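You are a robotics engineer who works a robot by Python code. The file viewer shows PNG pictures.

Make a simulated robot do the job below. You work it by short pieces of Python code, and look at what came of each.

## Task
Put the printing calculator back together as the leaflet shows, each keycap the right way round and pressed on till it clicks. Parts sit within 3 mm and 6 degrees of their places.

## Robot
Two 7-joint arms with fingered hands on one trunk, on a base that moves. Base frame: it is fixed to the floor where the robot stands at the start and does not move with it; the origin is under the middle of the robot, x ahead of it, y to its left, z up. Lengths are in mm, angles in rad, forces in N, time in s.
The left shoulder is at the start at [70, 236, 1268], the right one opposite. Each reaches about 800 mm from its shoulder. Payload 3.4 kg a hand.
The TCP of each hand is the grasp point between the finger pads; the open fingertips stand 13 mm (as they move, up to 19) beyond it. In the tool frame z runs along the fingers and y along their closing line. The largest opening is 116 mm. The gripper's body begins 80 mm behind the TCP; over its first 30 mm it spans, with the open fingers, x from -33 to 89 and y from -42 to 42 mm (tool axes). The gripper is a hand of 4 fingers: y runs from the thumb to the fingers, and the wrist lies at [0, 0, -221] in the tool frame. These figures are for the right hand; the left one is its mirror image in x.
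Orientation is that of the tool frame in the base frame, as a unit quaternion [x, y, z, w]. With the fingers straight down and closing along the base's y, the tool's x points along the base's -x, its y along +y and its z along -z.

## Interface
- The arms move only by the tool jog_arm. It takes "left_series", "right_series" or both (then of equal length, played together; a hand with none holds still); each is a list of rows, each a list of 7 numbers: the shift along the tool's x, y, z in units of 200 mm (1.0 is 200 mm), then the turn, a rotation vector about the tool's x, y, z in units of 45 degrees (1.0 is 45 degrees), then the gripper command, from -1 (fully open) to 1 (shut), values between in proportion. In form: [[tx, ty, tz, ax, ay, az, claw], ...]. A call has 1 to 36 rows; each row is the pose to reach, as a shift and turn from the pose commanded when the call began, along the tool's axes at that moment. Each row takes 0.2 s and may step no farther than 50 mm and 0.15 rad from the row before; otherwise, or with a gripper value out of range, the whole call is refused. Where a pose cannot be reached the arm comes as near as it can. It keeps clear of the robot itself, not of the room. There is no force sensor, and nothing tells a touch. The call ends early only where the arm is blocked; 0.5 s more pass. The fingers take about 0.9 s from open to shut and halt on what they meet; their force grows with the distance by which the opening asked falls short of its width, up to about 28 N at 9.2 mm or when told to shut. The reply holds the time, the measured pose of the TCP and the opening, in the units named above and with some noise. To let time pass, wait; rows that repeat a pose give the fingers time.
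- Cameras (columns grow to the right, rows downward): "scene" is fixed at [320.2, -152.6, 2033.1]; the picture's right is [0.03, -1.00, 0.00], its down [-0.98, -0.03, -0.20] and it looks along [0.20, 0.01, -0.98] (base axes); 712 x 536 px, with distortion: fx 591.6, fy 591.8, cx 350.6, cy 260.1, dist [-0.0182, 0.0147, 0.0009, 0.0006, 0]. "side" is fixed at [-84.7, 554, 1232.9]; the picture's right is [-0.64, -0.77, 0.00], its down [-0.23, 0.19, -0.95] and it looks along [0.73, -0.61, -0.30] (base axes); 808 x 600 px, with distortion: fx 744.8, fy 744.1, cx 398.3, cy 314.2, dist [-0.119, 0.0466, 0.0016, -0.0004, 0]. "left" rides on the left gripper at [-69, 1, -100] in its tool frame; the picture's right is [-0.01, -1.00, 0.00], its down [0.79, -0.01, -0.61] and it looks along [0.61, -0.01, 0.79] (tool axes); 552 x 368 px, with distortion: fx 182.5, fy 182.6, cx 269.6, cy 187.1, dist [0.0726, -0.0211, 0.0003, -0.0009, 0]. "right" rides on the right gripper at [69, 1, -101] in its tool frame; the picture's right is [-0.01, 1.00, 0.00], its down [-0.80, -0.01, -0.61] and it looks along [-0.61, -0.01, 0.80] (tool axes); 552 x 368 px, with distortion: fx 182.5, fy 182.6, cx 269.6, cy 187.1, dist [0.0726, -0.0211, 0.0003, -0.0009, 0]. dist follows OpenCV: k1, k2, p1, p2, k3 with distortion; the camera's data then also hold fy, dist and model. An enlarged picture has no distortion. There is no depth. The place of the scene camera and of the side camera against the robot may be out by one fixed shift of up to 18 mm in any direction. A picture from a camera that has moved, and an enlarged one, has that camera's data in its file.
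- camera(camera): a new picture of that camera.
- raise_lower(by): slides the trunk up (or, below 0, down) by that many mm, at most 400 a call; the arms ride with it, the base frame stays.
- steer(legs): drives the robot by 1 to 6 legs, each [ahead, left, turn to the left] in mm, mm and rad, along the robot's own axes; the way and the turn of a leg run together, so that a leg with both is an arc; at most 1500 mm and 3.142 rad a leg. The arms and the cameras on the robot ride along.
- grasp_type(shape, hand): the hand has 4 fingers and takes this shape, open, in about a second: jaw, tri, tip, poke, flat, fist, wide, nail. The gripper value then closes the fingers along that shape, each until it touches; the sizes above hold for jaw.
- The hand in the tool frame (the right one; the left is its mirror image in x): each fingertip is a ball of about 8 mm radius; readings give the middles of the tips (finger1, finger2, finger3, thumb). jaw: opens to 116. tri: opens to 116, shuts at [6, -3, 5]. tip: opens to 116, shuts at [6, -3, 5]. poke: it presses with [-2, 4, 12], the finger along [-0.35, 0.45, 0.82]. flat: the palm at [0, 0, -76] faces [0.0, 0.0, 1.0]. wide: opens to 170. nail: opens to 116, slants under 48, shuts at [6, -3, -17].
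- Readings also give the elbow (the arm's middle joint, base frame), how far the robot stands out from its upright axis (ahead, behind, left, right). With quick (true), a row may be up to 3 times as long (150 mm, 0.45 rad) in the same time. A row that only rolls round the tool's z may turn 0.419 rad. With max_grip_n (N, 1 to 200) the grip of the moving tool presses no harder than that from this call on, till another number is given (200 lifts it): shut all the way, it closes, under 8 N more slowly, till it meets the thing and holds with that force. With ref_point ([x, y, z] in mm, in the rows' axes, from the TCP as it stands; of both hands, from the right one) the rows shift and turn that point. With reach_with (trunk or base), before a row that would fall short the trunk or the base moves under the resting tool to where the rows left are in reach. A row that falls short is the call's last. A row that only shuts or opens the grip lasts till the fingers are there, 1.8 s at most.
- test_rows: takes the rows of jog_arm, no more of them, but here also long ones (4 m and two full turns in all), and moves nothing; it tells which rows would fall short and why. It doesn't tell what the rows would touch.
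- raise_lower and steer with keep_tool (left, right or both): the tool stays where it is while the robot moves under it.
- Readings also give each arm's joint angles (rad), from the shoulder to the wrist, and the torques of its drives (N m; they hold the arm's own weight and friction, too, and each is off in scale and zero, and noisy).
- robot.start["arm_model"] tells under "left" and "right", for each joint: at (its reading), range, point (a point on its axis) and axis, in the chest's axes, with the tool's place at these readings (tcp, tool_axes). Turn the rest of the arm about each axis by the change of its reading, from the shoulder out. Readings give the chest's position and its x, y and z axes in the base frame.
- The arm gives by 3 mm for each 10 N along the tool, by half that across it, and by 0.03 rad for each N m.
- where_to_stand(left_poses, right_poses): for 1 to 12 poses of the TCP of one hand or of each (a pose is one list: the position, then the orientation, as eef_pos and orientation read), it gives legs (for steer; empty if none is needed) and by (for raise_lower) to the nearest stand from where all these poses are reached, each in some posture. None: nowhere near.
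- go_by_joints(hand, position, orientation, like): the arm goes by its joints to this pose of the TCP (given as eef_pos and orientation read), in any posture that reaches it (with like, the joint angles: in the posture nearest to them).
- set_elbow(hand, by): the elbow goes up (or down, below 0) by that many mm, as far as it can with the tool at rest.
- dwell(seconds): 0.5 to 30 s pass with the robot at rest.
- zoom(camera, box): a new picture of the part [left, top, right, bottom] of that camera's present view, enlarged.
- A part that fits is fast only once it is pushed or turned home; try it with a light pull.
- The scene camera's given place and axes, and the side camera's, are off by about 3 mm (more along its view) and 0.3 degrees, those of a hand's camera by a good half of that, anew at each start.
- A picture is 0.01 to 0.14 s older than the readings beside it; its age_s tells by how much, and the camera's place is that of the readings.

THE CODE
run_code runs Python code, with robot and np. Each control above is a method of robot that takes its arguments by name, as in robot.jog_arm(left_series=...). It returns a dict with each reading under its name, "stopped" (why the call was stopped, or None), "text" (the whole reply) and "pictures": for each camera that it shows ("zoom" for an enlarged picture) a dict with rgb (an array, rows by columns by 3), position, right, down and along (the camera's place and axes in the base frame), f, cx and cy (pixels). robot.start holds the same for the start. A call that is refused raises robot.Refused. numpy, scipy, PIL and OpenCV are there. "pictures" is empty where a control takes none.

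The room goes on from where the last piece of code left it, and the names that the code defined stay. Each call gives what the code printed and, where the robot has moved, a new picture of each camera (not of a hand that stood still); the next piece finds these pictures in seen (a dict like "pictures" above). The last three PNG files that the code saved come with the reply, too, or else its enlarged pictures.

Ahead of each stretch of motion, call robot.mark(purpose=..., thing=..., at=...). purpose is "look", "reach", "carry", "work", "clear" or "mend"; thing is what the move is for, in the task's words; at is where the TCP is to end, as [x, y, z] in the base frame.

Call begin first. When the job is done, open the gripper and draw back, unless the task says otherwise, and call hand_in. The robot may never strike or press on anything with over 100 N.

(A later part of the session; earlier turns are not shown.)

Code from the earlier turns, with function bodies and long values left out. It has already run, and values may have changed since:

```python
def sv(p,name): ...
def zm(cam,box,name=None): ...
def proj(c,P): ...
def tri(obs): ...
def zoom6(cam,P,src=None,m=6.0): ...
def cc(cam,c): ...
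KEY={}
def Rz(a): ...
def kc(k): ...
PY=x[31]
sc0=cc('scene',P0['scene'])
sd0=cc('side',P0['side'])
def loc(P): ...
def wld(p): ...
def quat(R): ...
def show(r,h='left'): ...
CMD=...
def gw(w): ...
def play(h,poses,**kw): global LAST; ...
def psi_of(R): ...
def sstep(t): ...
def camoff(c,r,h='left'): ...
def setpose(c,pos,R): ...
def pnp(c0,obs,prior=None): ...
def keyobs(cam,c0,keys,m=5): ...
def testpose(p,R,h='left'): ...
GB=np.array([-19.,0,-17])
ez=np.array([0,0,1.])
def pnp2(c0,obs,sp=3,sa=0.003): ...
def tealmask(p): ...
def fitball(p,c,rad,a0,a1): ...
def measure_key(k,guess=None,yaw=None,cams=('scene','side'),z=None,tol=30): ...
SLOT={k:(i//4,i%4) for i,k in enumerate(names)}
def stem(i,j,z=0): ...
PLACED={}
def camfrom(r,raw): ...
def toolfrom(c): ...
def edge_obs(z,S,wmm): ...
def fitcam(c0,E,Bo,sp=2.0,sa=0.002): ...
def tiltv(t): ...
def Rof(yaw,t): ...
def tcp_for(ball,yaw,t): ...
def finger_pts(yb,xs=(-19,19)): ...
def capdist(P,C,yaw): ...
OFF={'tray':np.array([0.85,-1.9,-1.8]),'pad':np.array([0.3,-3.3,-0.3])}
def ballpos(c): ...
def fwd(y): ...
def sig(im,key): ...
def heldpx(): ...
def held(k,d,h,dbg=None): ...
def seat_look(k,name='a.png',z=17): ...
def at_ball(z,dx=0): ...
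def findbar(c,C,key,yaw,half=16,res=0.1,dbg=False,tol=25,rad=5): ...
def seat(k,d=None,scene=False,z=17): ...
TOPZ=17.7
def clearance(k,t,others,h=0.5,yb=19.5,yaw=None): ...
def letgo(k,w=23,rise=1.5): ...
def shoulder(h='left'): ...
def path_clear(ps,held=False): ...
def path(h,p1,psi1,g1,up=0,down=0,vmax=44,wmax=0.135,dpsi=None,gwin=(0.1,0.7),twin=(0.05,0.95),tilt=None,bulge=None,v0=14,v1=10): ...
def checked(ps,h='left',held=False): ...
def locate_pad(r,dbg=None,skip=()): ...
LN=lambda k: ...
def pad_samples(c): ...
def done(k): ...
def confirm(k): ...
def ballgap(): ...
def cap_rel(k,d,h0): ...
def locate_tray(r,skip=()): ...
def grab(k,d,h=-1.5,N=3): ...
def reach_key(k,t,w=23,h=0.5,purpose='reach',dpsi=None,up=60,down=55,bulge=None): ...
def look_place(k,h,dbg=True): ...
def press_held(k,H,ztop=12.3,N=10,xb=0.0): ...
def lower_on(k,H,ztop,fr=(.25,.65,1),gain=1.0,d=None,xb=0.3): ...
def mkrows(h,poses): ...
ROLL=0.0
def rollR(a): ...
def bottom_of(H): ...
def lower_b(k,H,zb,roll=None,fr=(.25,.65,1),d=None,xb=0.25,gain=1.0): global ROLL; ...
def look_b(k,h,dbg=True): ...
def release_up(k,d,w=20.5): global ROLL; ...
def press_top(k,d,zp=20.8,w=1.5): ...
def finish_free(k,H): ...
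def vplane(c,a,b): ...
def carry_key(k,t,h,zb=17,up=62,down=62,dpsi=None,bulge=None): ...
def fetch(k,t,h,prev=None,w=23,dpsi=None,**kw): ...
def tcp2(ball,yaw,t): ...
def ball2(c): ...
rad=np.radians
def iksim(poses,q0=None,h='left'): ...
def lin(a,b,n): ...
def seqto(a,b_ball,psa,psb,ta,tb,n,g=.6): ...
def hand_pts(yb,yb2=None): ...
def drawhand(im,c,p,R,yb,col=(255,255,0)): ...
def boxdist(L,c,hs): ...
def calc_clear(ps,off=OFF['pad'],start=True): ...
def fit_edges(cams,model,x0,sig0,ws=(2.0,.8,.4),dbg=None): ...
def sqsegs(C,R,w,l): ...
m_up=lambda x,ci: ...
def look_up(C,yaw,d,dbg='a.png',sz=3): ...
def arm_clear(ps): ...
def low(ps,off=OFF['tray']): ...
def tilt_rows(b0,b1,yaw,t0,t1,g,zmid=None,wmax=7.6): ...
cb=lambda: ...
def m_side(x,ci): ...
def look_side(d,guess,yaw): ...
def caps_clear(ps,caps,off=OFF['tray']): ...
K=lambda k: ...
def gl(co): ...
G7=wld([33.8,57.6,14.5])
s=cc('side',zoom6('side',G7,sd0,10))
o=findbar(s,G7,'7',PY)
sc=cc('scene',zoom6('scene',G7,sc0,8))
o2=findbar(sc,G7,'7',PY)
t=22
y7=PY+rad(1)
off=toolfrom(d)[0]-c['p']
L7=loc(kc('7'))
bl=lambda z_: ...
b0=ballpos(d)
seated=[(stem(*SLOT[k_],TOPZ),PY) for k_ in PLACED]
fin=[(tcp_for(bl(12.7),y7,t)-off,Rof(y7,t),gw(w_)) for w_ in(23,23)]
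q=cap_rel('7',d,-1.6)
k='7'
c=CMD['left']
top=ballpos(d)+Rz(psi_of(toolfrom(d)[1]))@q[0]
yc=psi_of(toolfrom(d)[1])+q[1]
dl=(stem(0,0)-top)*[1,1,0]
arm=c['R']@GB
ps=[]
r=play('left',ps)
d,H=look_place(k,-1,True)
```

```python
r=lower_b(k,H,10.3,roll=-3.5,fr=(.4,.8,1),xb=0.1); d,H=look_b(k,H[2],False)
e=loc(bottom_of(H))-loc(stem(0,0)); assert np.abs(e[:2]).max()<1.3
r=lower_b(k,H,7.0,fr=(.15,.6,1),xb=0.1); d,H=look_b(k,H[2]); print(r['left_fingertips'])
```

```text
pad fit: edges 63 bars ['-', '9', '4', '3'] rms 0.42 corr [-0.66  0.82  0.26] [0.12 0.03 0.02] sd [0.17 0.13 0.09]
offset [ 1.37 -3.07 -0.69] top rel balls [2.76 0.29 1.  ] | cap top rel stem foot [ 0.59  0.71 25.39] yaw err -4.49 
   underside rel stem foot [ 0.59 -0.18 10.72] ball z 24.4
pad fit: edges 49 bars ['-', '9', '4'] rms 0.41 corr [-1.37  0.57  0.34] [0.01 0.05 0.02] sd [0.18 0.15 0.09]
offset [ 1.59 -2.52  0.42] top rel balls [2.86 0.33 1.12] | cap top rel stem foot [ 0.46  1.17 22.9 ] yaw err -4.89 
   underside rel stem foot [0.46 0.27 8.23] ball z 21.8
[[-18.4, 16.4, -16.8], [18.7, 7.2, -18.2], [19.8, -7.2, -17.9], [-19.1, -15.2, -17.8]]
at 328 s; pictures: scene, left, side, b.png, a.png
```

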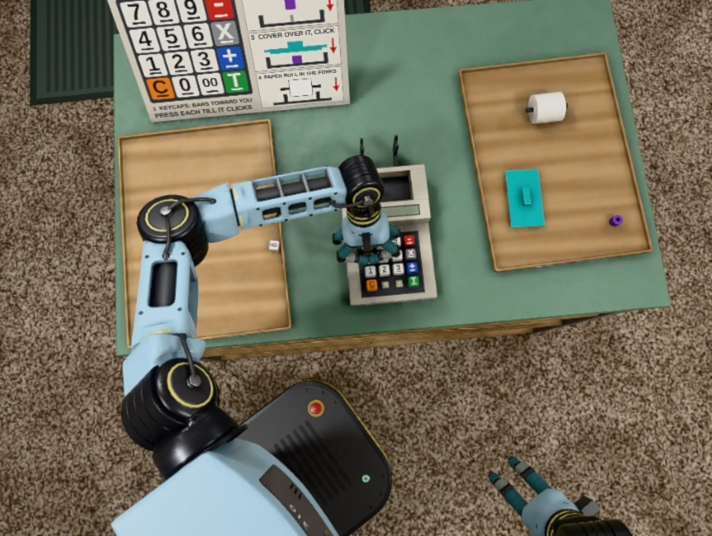

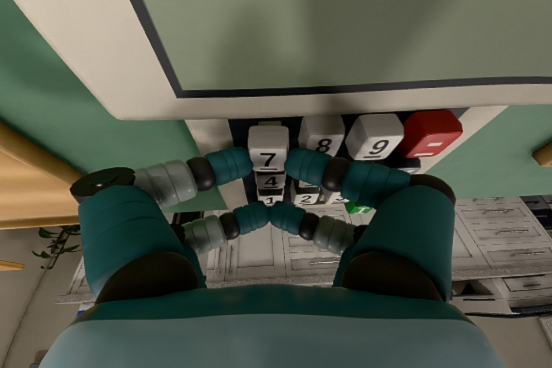

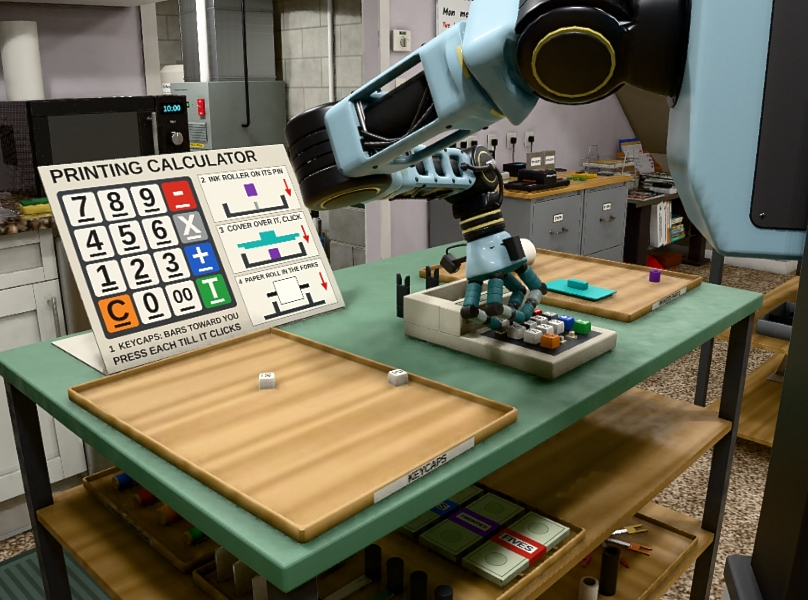

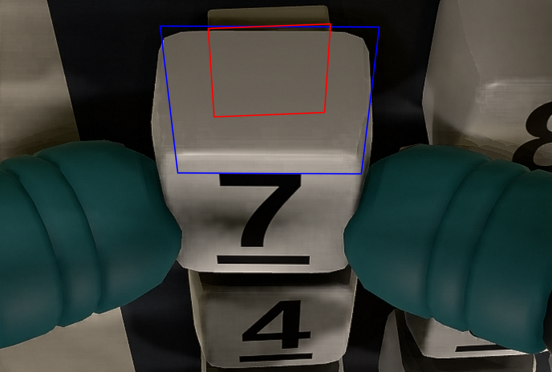

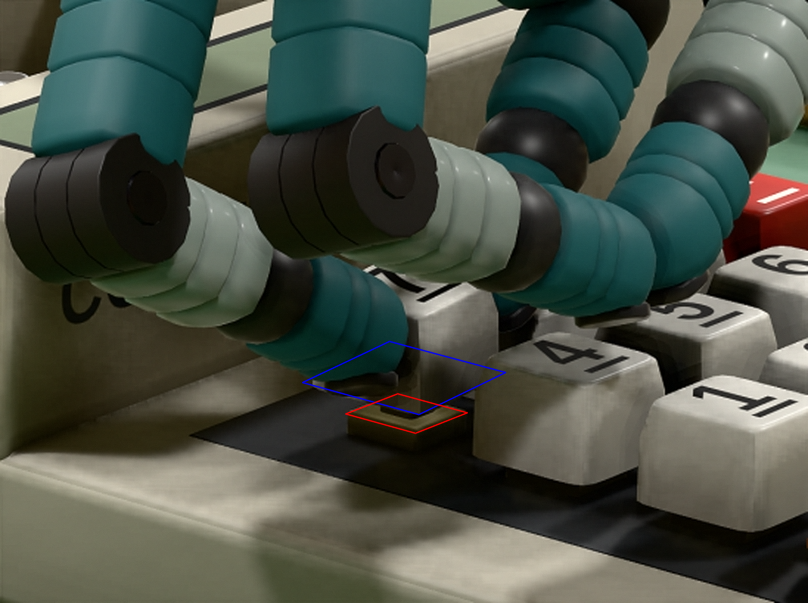

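```python
d,tt=release_up(k,d,20.5); print(tt); sv(zm('left',[225,100,317,170]),'b.png'); sv(zoom6('side',stem(0,0,15),sd0,10),'a.png')
```

```text
pad fit: edges 86 bars ['-', '9', '4', '1', '3', '2'] rms 0.49 corr [-2.06 -0.1  -0.75] [0.14 0.07 0.05] sd [0.16 0.13 0.08]
ball [-0.05 -0.88 32.61]
7: side [ 0.18 -0.44] yaw 0.0 L 8.90; hand [-0.34  0.11] yaw 0.1 L 9.05; => [-0.16  0.09 19.  ]
   by length [-0.11  0.12 19.02]
[-0.16  0.09 19.  ]
at 330 s; pictures: scene, left, side, b.png, a.png
```

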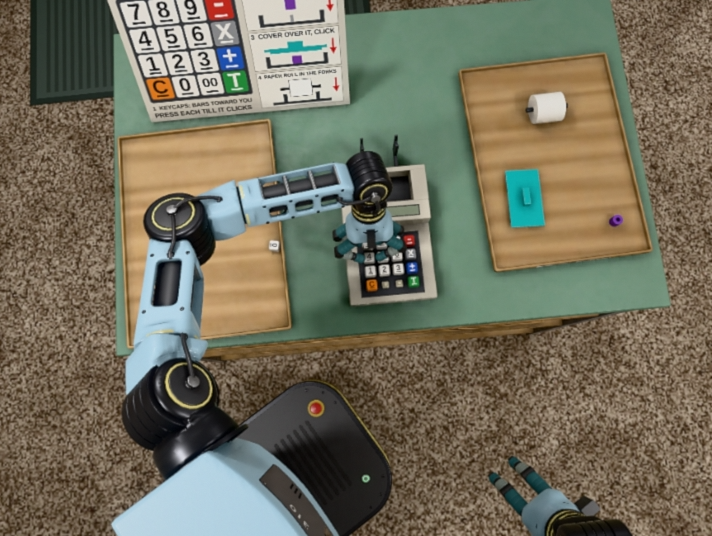

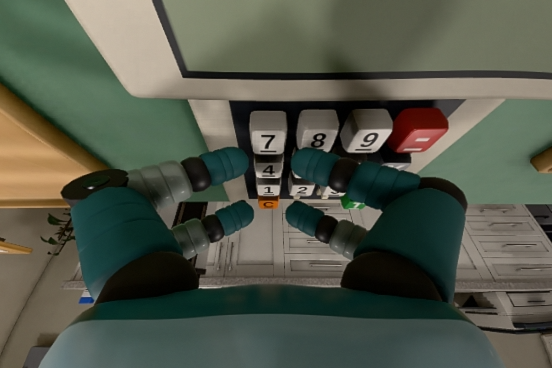

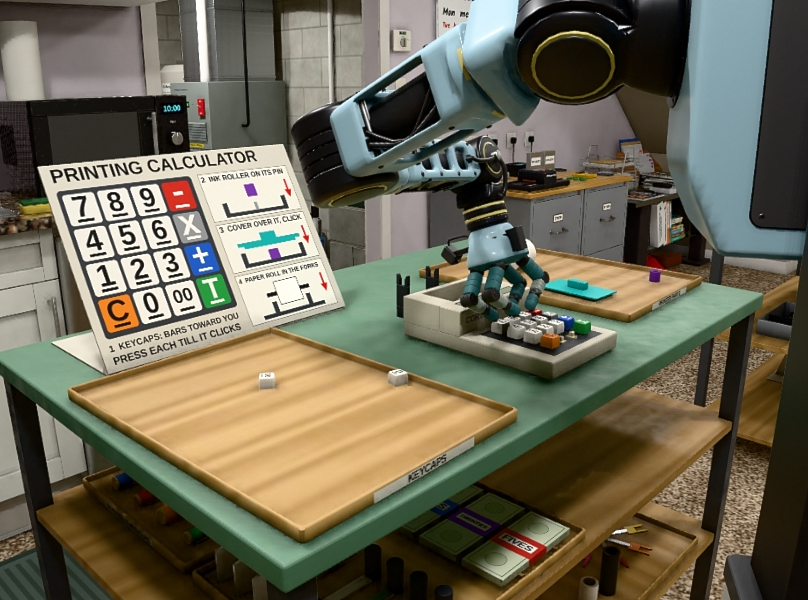

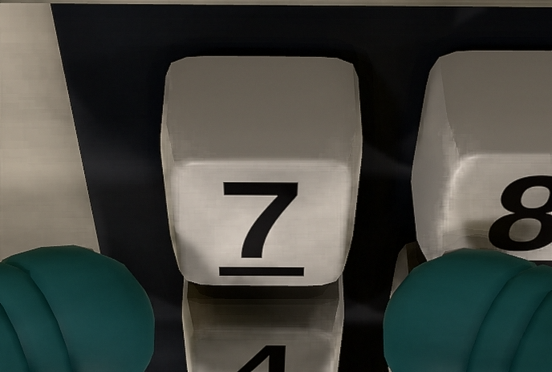

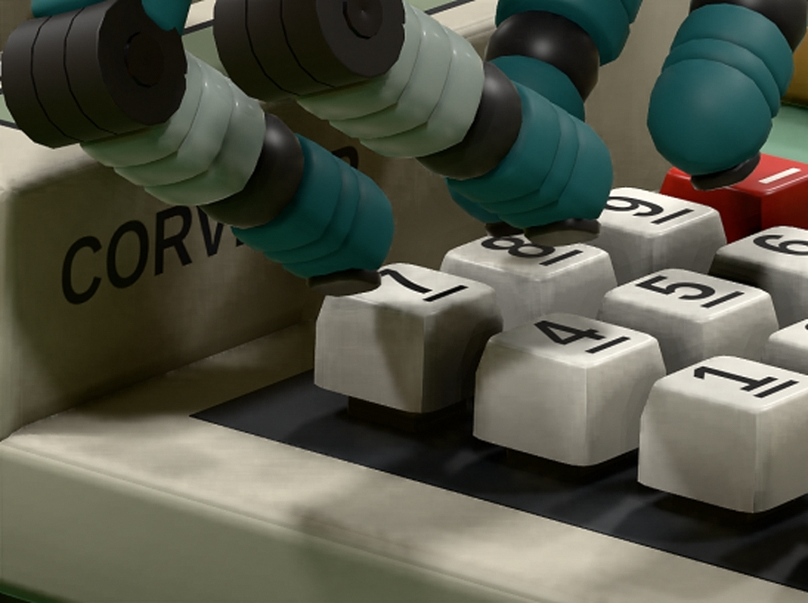

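```python
d=press_top(k,d); done(k)
for k_ in('0','00'):
    print(k_,[clearance(k_,t_,['0','00'],h=-4.6) for t_ in(3,5)], kc(k_), np.degrees(KEY[k_]['yaw']))
sv(zoom6('scene',kc('0'),sc0,12),'a.png')
```

```text
pad fit: edges 44 bars ['-', '9', '4'] rms 0.44 corr [-1.06 -0.21  0.66] [-0.05 -0.01  0.06] sd [0.18 0.15 0.1 ]
pressed: ball [ 0.01  0.73 23.37] [[-19.0, 4.9, -19.0], [19.3, 4.0, -19.1], [18.8, -4.8, -17.6], [-18.6, -4.2, -19.1]]
0 [('rim', -0.6), ('rim', -0.7)] [591.66   8.88 879.1 ] -94.32770603590694
00 [('rim', 77.8), ('rim', 78.9)] [686.55 140.87 879.1 ] -120.14206980611222
at 332 s; pictures: scene, left, side, a.png
```

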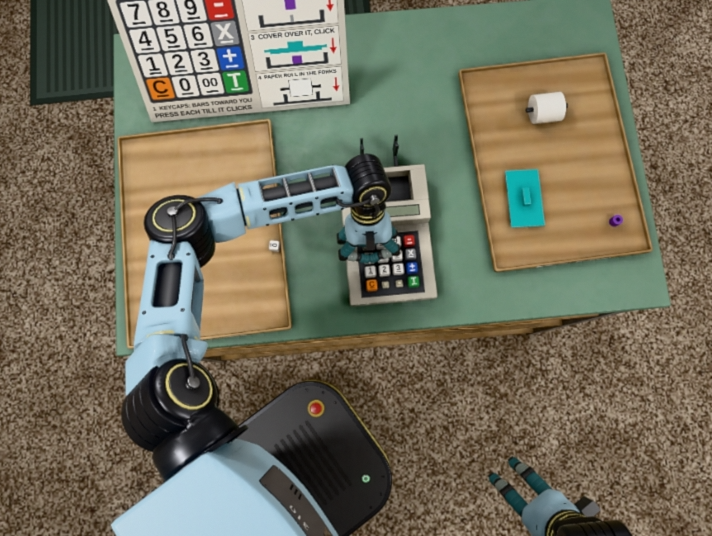

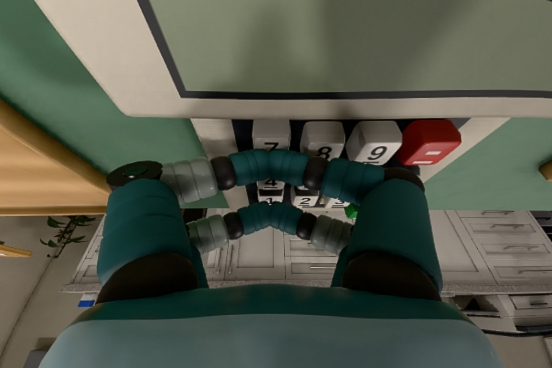

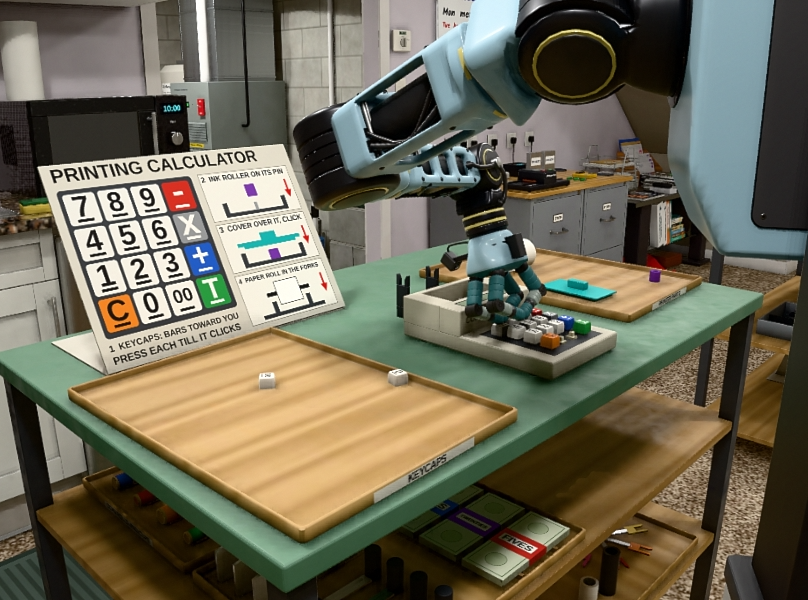

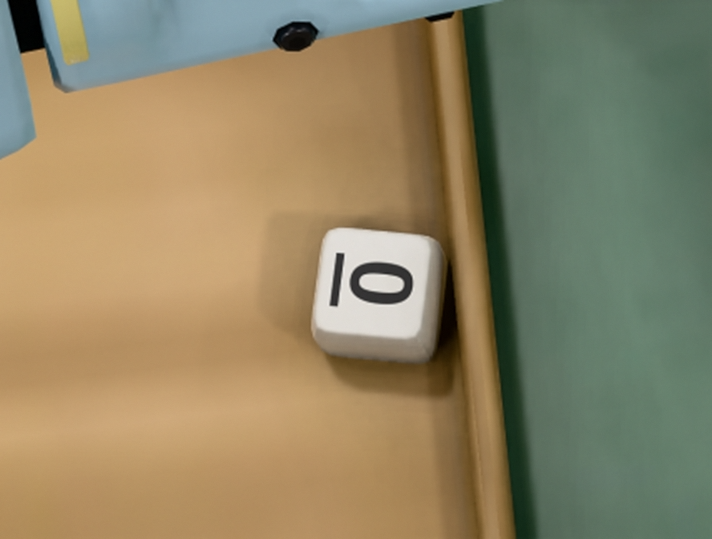

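```python
def grab2(k,d,h=-4.6,ahead=0,N=3):
    c=CMD['left']; y=KEY[k]['yaw']; dl=kc(k)-fwd(y)*ahead+ez*(h-0.2)-ballpos(d)
    r=play('left',[(c['p']+dl*[1,1,f],c['R'],c['g']) for f in(.12,.5,.88,1)])
    d=locate_tray(r); e1=(kc(k)-ballpos(d))@Rz(y); q=cap_rel(k,d,h); e=e1 if q is None else (e1+q[0])/2
    print('top rel balls',e1,None if q is None else q[0])
    e=e+[-ahead,0,h]; assert np.abs(e).max()<3
    e=np.where(np.abs(e)>[1.2,0.7,0.35],e,0); c=CMD['left']; p1=c['p']+Rz(y)@e
    ps=([(p1,c['R'],c['g'])] if np.any(e) else [])+[(p1,c['R'],1.0)]
    r=play('left',ps,max_grip_n=N); T=np.array(r['left_fingertips']); gap=T[0,1]-T[3,1]
    d=camfrom(r,robot.camera(camera='left')['pictures']['left']); q=cap_rel(k,d,h)
    print('shut: trim',e,'gap %.1f'%gap,'top rel balls',q[0],'yaw %.1f'%np.degrees(q[1]),T.tolist())
    assert 29<gap<38
    return -q[0][2]
k='00'; t=3
d=reach_key(k,t,w=23); confirm('7')
h=grab2(k,d,-4.7); sv(zm('left',[225,120,317,190]),'b.png'); sv(zoom6('side',kc(k),sd0,12),'a.png')
```

```text
00 t 337.3 q [0.471, 1.852, -1.312, 1.653, -1.363, 0.759, -2.986] elbow [499.1, 252.5, 1316.0] [69.3, -14.9, -0.911]
tray fit ['00'] rms 0.35 corr [0.31 0.96 0.17]
offset [ 2.34  0.28 -1.5 ] ball rel key [-2.01 -0.15 15.57] yaw err 0.05
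7: side [ 1.25 -2.07] yaw -0.0 L 8.87; scene [-0.05 -0.21] yaw -0.1 L 8.94; => [-0.15 -0.12 17.82]
   7 clicked
tray fit ['00'] rms 0.55 corr [-0.2   1.6   0.07]
top rel balls [-1.52  0.1   3.62] [-1.1   0.11  4.15]
shut: trim [-1.31  0.   -0.81] gap 35.8 top rel balls [-0.43  0.5   4.76] yaw -0.0 [[-18.9, 18.3, -16.6], [19.0, 7.0, -16.8], [19.2, -6.2, -17.5], [-18.5, -17.5, -16.3]]
at 340 s; pictures: scene, left, side, b.png, a.png
```

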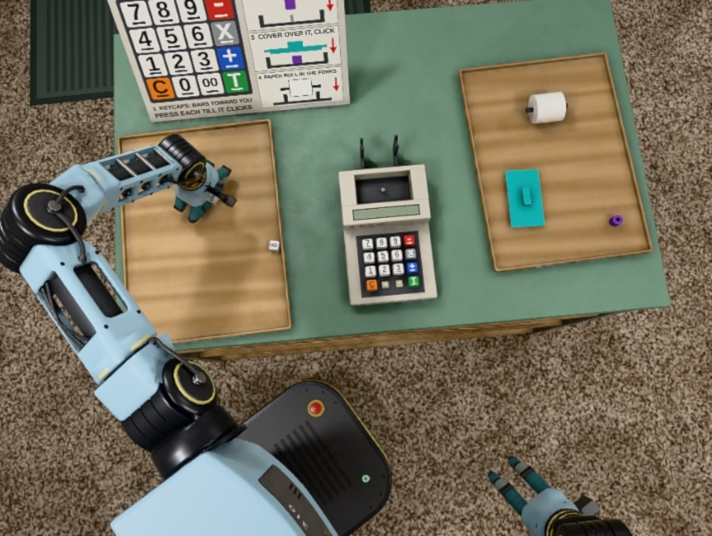

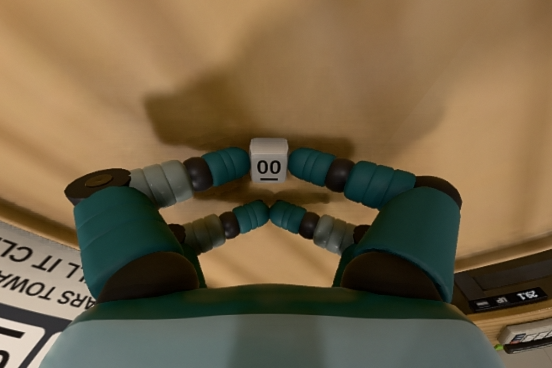

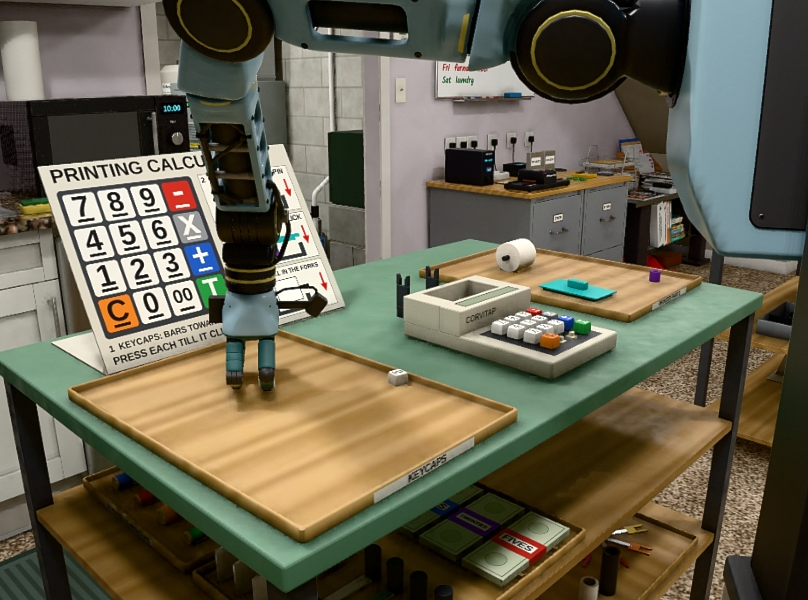

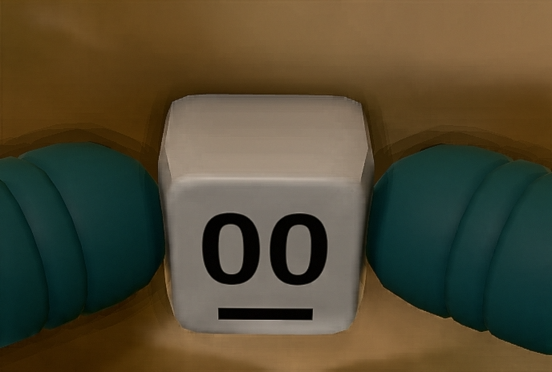

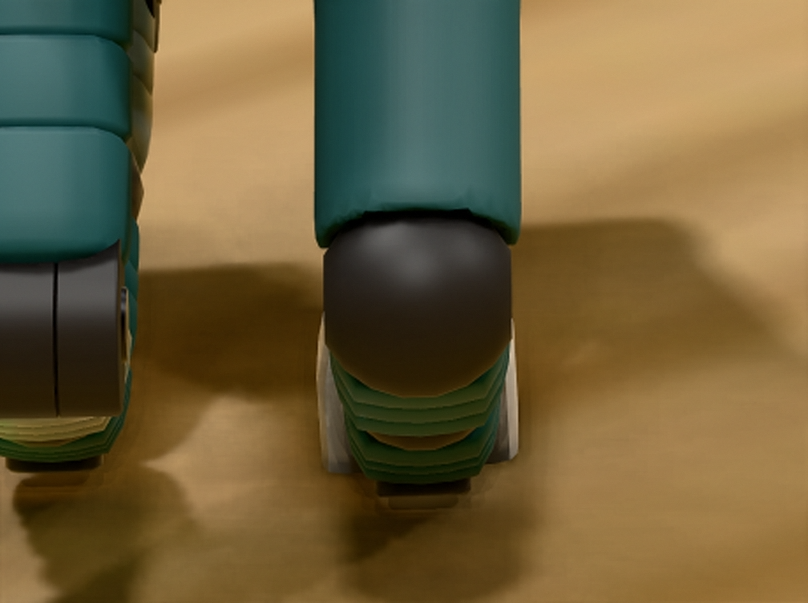

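```python
r=carry_key(k,t,h,zb=19,up=60,down=55); print(r['left_fingertips'])
d,H=look_place(k,h,True)
```

```text
00 t 344.6 w 10.3 q [0.759, 0.808, -1.014, 1.798, -2.053, 1.59, 0.274] elbow [533.3, 64.4, 1130.9]
ball gap 18.92
[[-18.7, 16.2, -18.2], [18.6, 7.3, -17.8], [18.8, -7.4, -17.7], [-19.1, -15.9, -17.5]]
pad fit: edges 122 bars ['6', '4', 'X', '5', '+', '1', '3', '2', 'C'] rms 0.30 corr [ 0.06  0.12 -0.19] [-0.02 -0.02  0.14] sd [0.1  0.13 0.07]
offset [ 1.03 -2.74  0.31] top rel balls [-0.4   0.17  4.11] | cap top rel stem foot [-0.89  0.16 34.9 ] yaw err 0.42
at 345 s; pictures: scene, left, side, b.png, a.png
```

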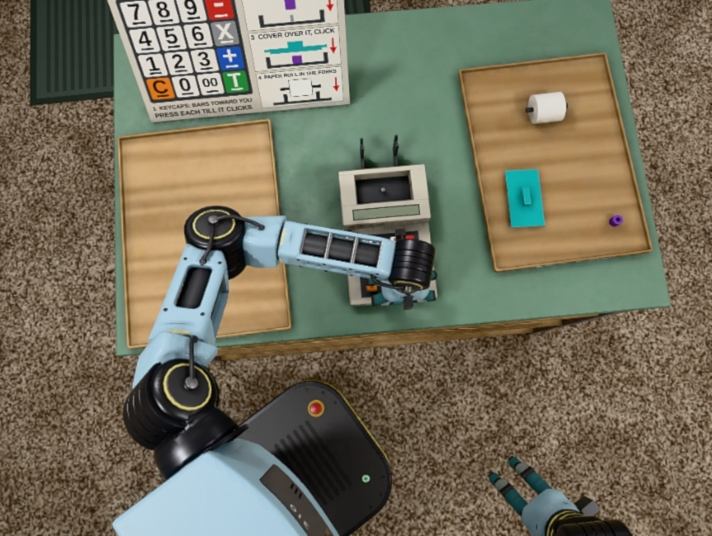

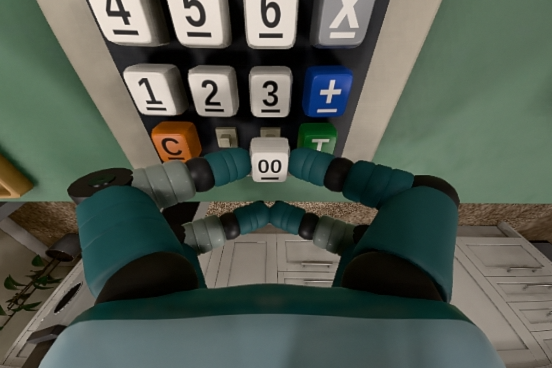

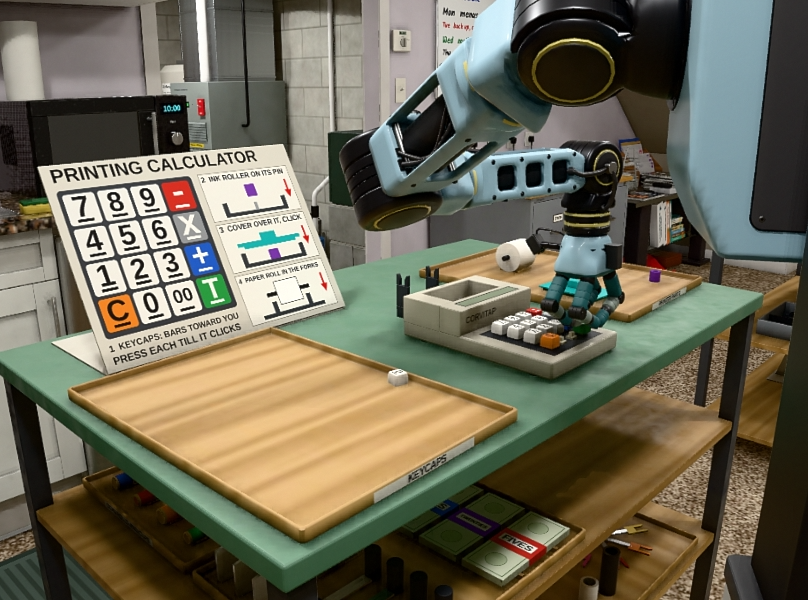

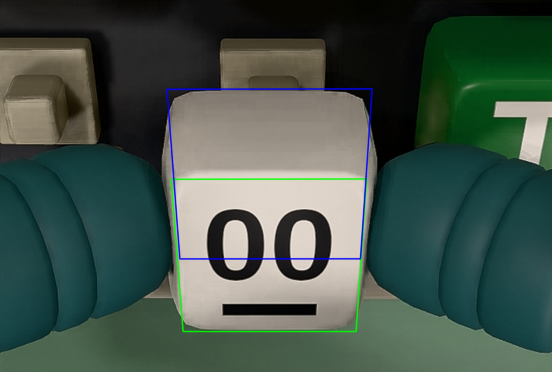

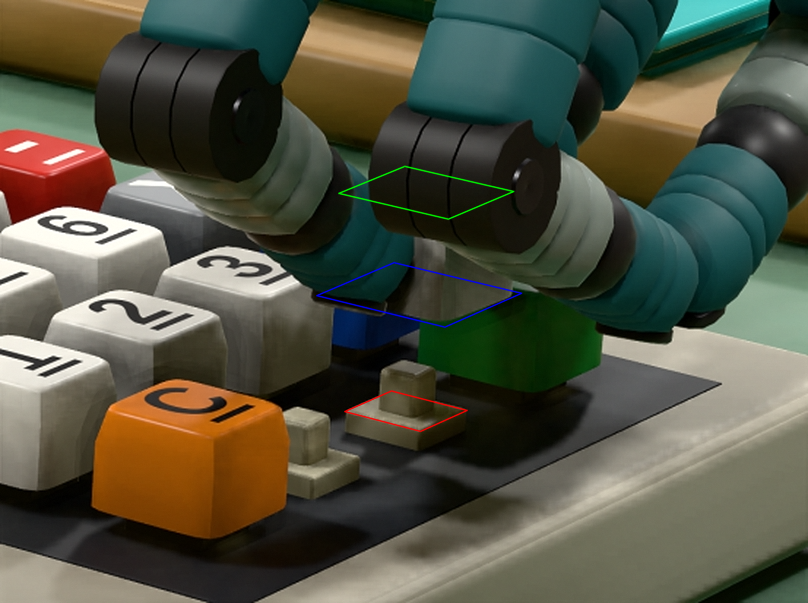

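```python
r=lower_b(k,H,10.6,roll=-6.5,d=d); d,H=look_b(k,H[2],True)
e=loc(bottom_of(H))-loc(stem(*SLOT[k])); print(e)
```

```text
pad fit: edges 118 bars ['6', '4', 'X', '5', '+', '1', '3', '2'] rms 0.35 corr [-1.29  1.23 -0.28] [ 0.05 -0.07  0.07] sd [0.09 0.12 0.06]
offset [ 0.88 -2.41  0.51] top rel balls [0.11 0.21 4.66] | cap top rel stem foot [ 0.08  1.58 25.7 ] yaw err -4.07 
   underside rel stem foot [ 0.08 -0.08 11.09] ball z 21.0
[ 0.08 -0.08 11.09]
at 346 s; pictures: scene, left, side, b.png, a.png
```

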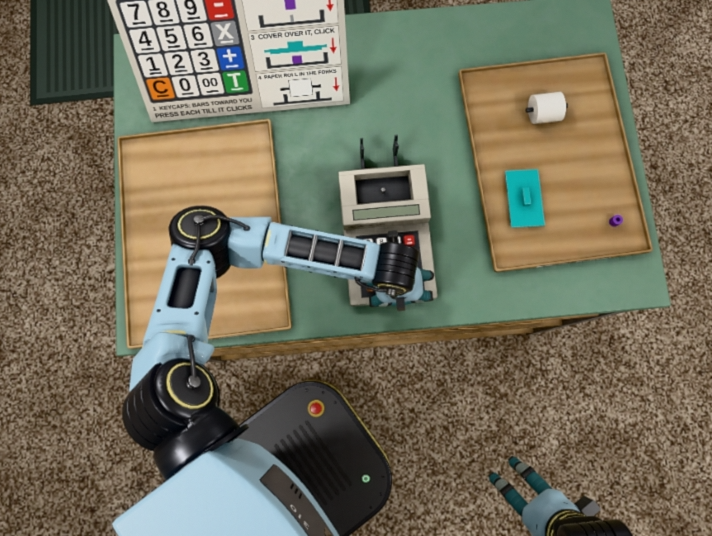

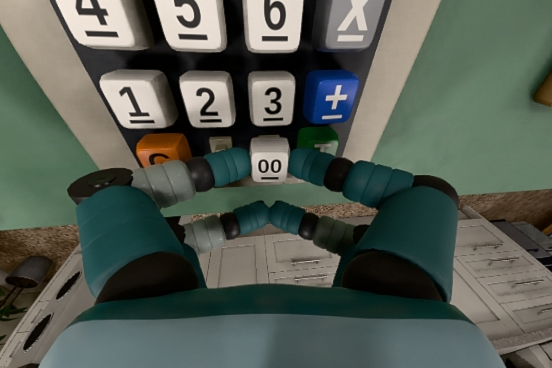

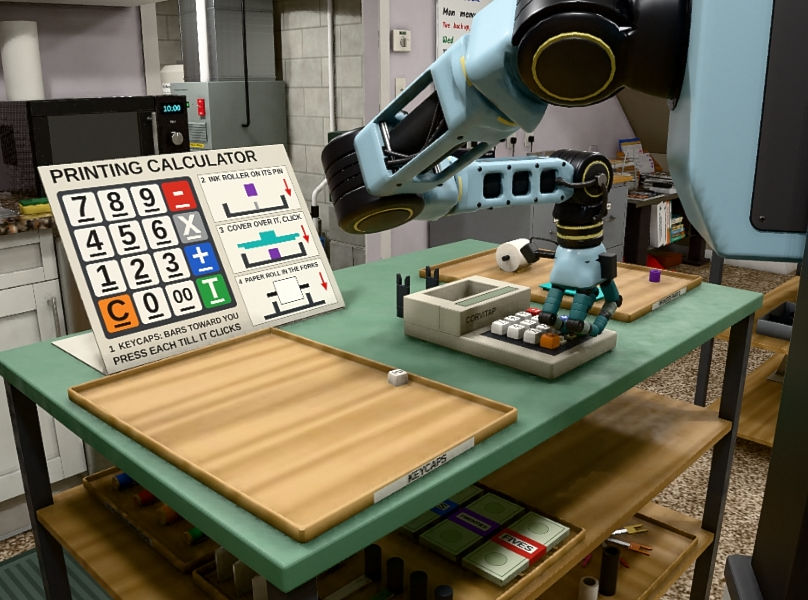

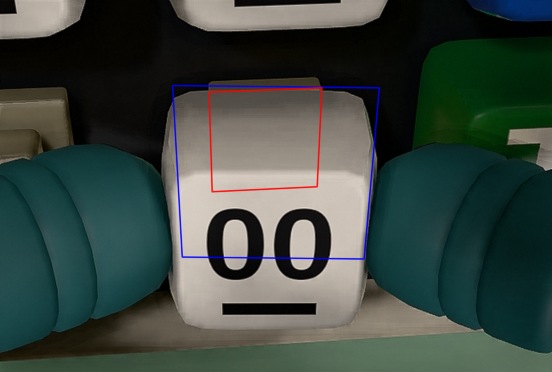

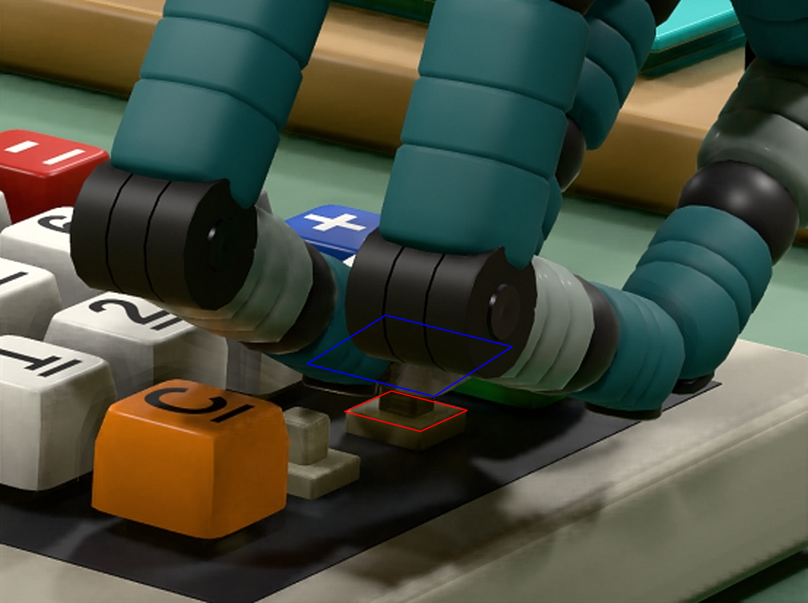

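```python
H=(H[0]+Rz(PY)@np.array([0,.45,0]),PY+ROLL*.78,H[2])
r=lower_b(k,H,7.4,fr=(.15,.6,1),xb=0.15); d,H=look_b(k,H[2]); print(r['left_fingertips'])
```

```text
pad fit: edges 112 bars ['6', '4', 'X', '5', '+', '1', '3', '2'] rms 0.30 corr [-1.52 -0.04  0.19] [0.01 0.09 0.03] sd [0.09 0.11 0.06]
offset [ 1.19 -2.91  2.79] top rel balls [0.31 0.67 5.2 ] | cap top rel stem foot [ 0.55  1.11 24.89] yaw err -6.28 
   underside rel stem foot [ 0.55 -0.56 10.29] ball z 19.7
[[-18.9, 17.1, -18.3], [18.6, 7.3, -17.8], [18.8, -7.4, -17.7], [-19.0, -16.0, -18.5]]
at 346 s; pictures: scene, side, b.png, a.png
```

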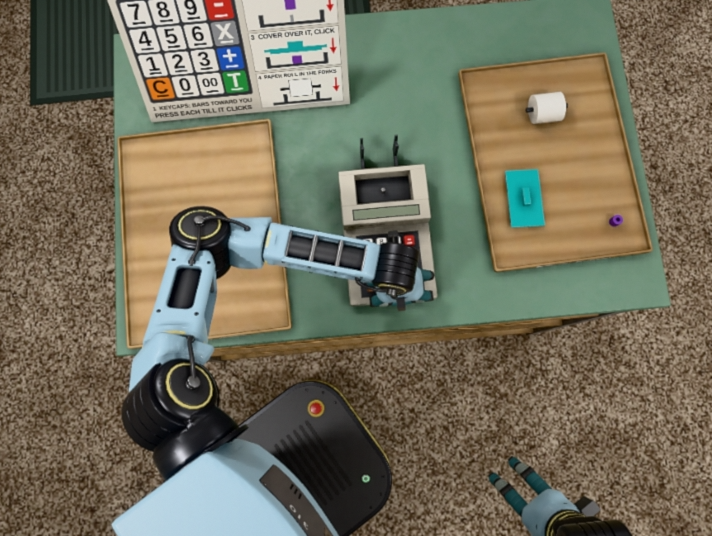

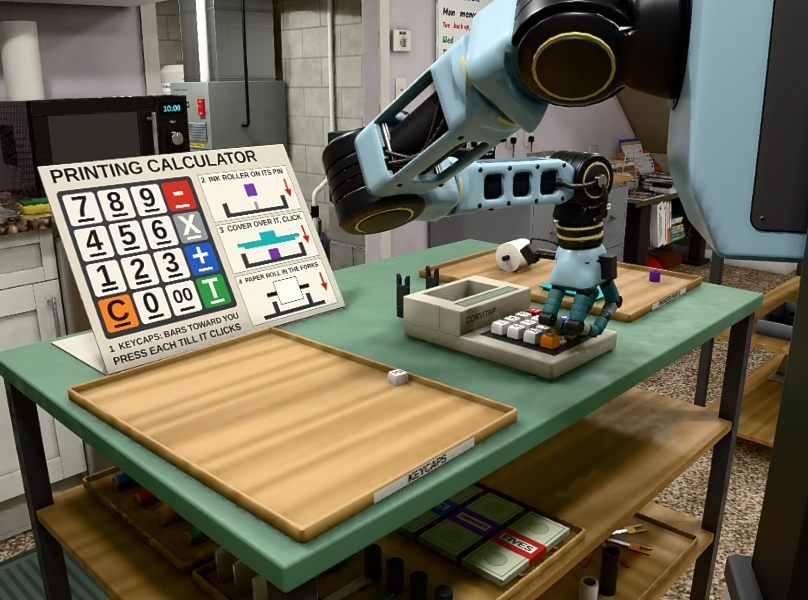

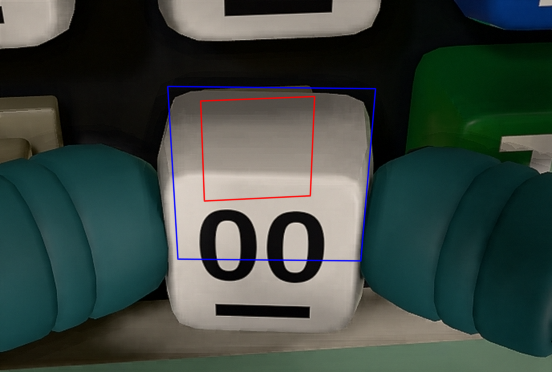

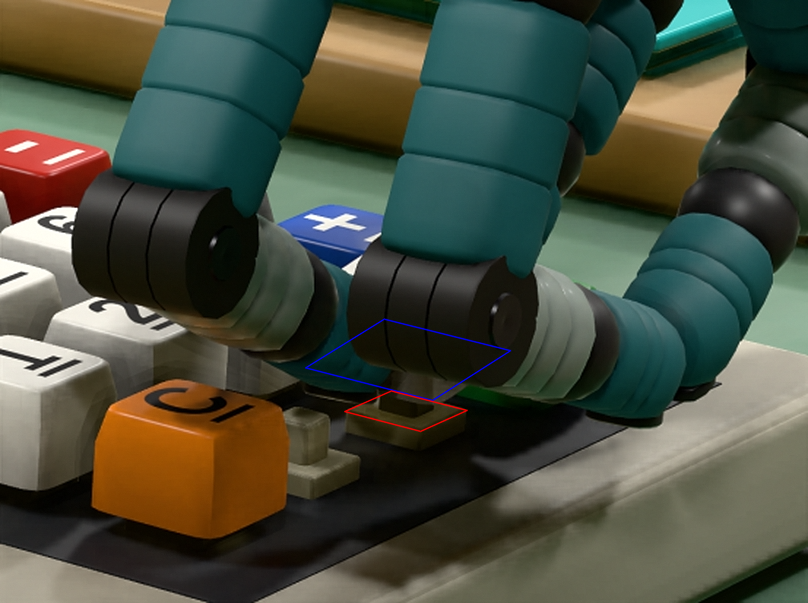

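```python
H=(H[0]+Rz(PY)@np.array([0,.5,0]),PY+ROLL*.78,H[2]); zb=loc(bottom_of(H))[2]
r=lower_b(k,H,zb+0.2,roll=-9.5,fr=(.5,1,1),xb=0.35); d,H=look_b(k,H[2]); print(r['left_fingertips'])
```

```text
pad fit: edges 112 bars ['6', '4', 'X', '5', '+', '1', '3', '2'] rms 0.30 corr [-1.58  1.06  0.29] [ 0.06 -0.07  0.02] sd [0.09 0.11 0.06]
offset [ 1.17 -2.99  1.31] top rel balls [0.98 1.02 6.15] | cap top rel stem foot [ 0.98  1.88 24.45] yaw err -9.12 
   underside rel stem foot [ 0.98 -0.54  9.95] ball z 18.3
[[-18.9, 17.1, -18.3], [18.6, 7.3, -17.8], [18.8, -7.4, -17.7], [-19.2, -15.2, -18.8]]
at 347 s; pictures: scene, left, side, b.png, a.png
```

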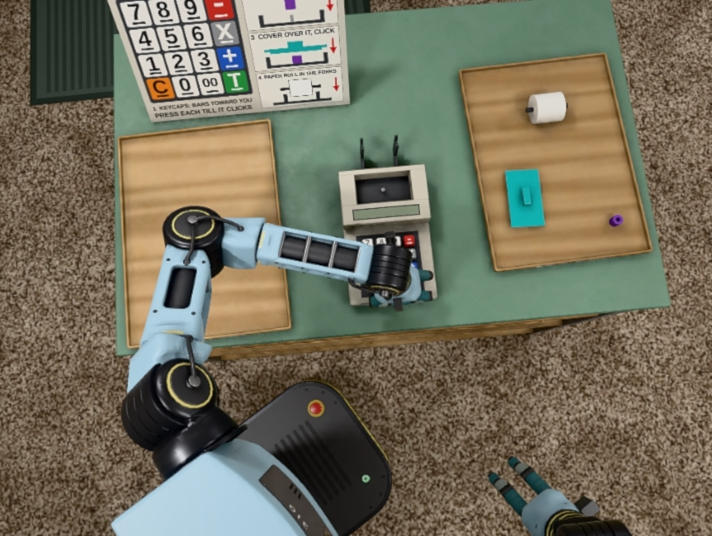

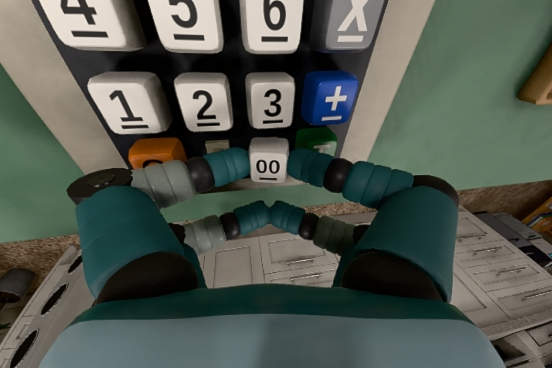

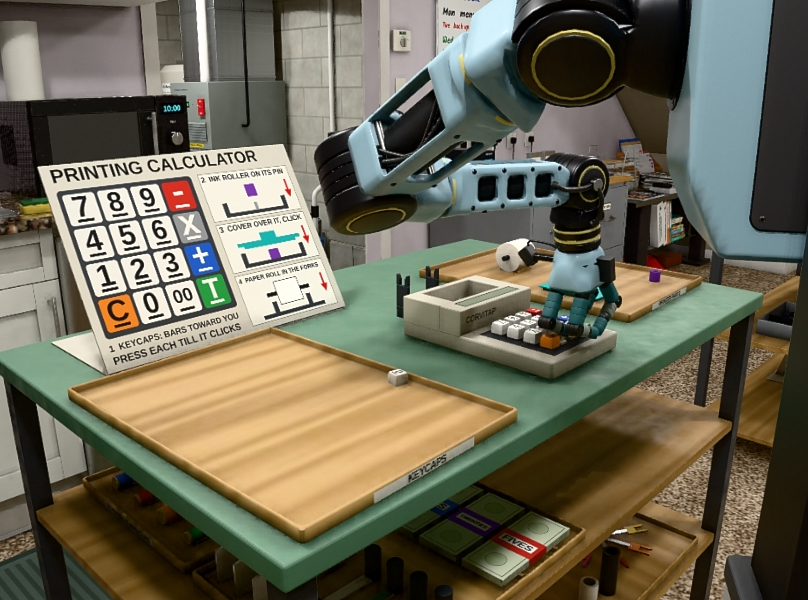

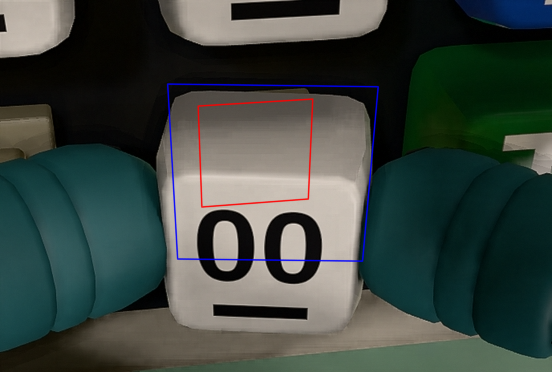

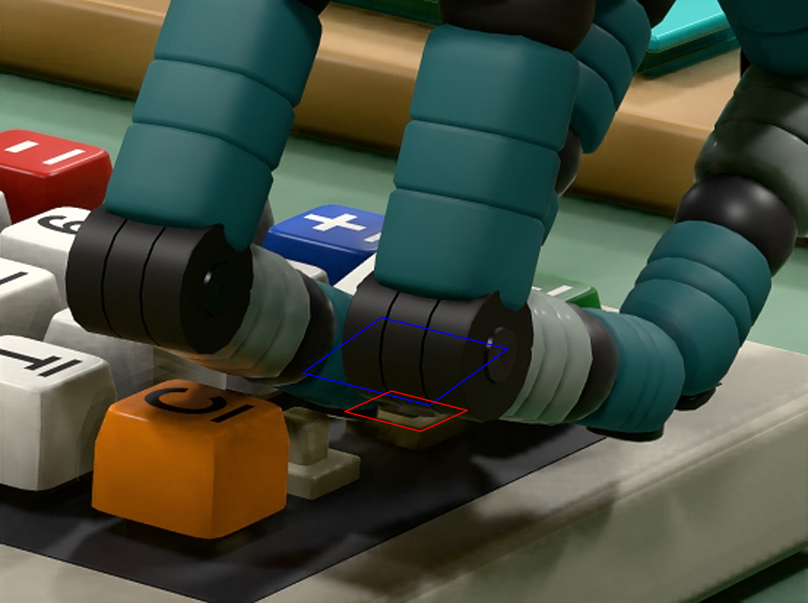

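```python
d,tt=release_up(k,d,21); print(tt); sv(zm('left',[225,100,317,170]),'b.png'); sv(zoom6('side',stem(*SLOT[k],15),sd0,10),'a.png')
```

```text
pad fit: edges 113 bars ['6', '4', 'X', '5', '+', '1', '3', '2', 'C'] rms 0.31 corr [ 0.12 -0.05  0.35] [ 0.05  0.08 -0.02] sd [0.1  0.12 0.06]
ball [-0.34 -0.22 31.35]
00: side [ 0.5 -0.3] yaw -0.9 L 8.97; hand [0.09 0.09] yaw -0.8 L 9.06; => [ 0.23  0.1  19.  ]
   by length [ 0.31  0.09 19.16]
[ 0.23  0.1  19.  ]
at 349 s; pictures: scene, left, side, b.png, a.png
```

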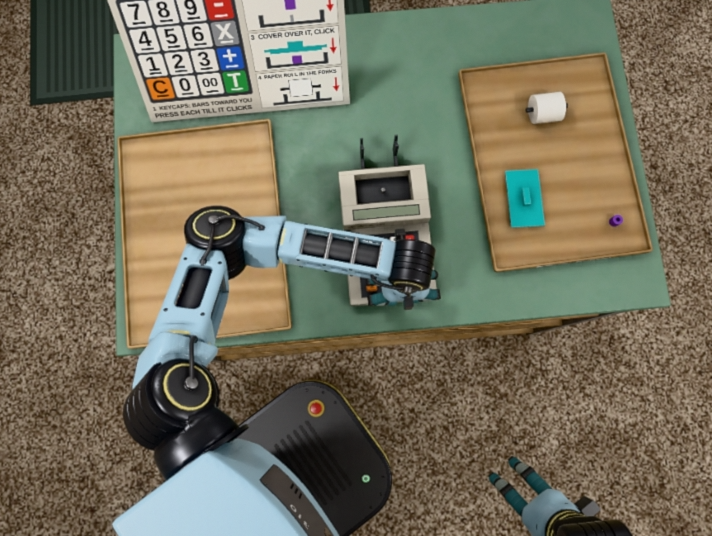

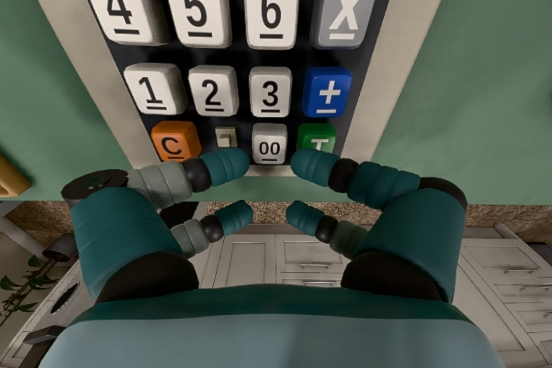

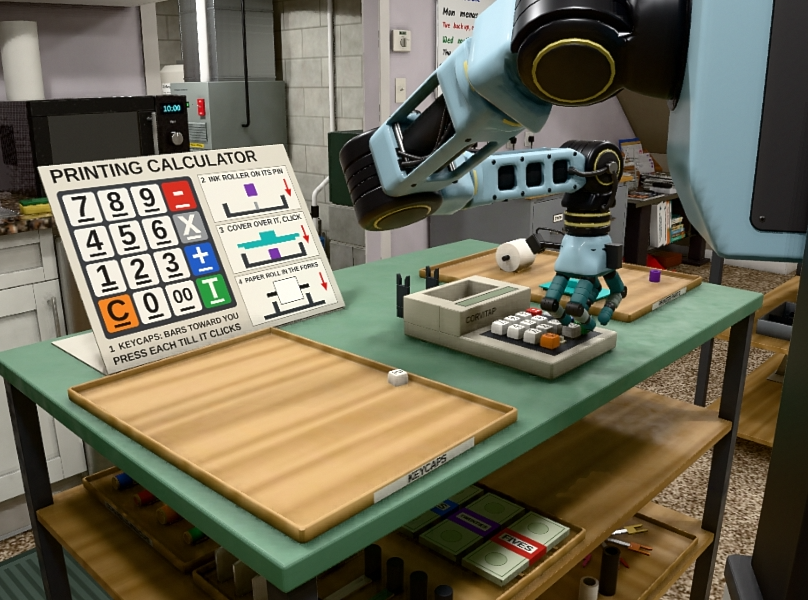

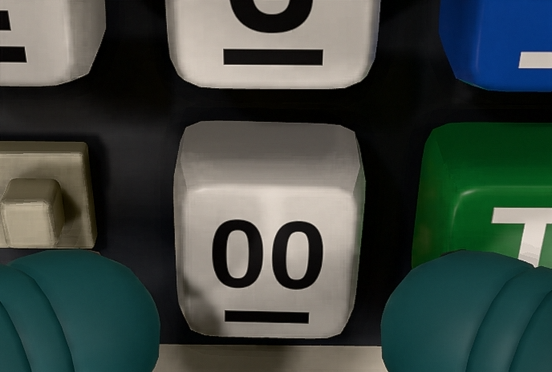

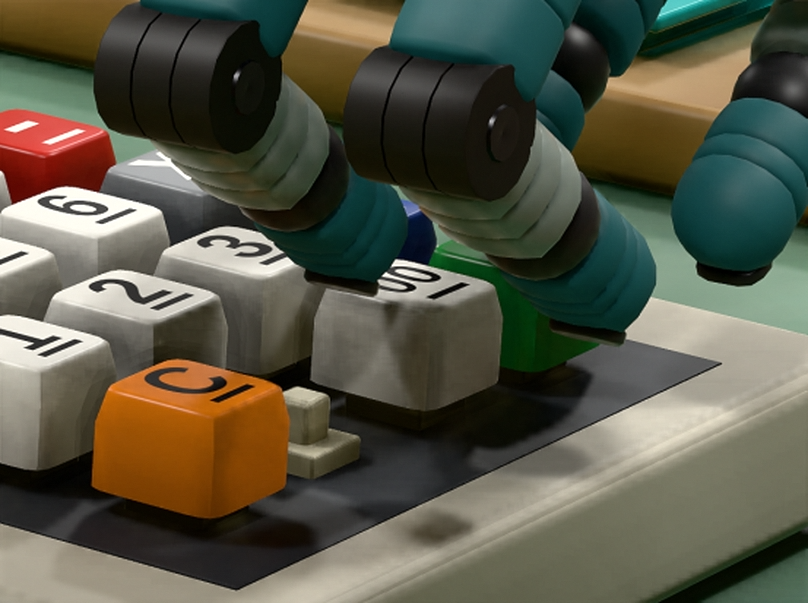

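```python
d=press_top(k,d); done(k)
k='0'; t=3; y=KEY[k]['yaw']; tgt=tcp_for(kc(k)-fwd(y)*2+ez*15.5,y,t)-OFF['tray']
ps=checked(path('left',tgt,y,gw(23),up=50,down=55,tilt=tiltv(t),twin=(0.1,0.9)))
robot.mark(purpose='reach',thing='keycap 0',at=[float(a) for a in tgt-20*ez])
r=play('left',ps); print(r['time_s'],r['left_joint angles']); d=locate_tray(r); p,R=toolfrom(d); e=(ballpos(d)-kc(k))@Rz(y)
print('offset',p-CMD['left']['p'],'ball rel key',e,'yaw err %.2f'%np.degrees(psi_of(R)-y),cap_rel(k,d,15)); confirm('00')
sv(zm('left',[200,90,340,185]),'b.png')
```

```text
pad fit: edges 97 bars ['6', '4', 'X', '5', '+', '1', '3', '2'] rms 0.32 corr [0.35 0.62 0.43] [ 0.05  0.02 -0.04] sd [0.1  0.13 0.07]
pressed: ball [-0.24 -0.29 22.26] [[-19.1, 5.6, -18.5], [19.0, 4.4, -19.4], [17.9, -4.9, -18.6], [-18.8, -4.7, -18.6]]
355.5 [0.456, 1.758, -1.148, 2.082, -1.794, 0.946, -1.857]
tray fit ['0'] rms 0.20 corr [0.55 0.22 0.04]
offset [ 1.13  0.56 -0.9 ] ball rel key [-4.01 -0.53 16.07] yaw err -0.12 (array([  4.01,   0.53, -16.02]), np.float64(0.0008068097432245569))
00: side [ 1.18 -2.18] yaw -0.7 L 8.79; scene [-0.1  -0.31] yaw -0.5 L 8.91; => [-0.07 -0.14 17.8 ]
   00 clicked
at 355 s; pictures: scene, left, side, b.png
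```

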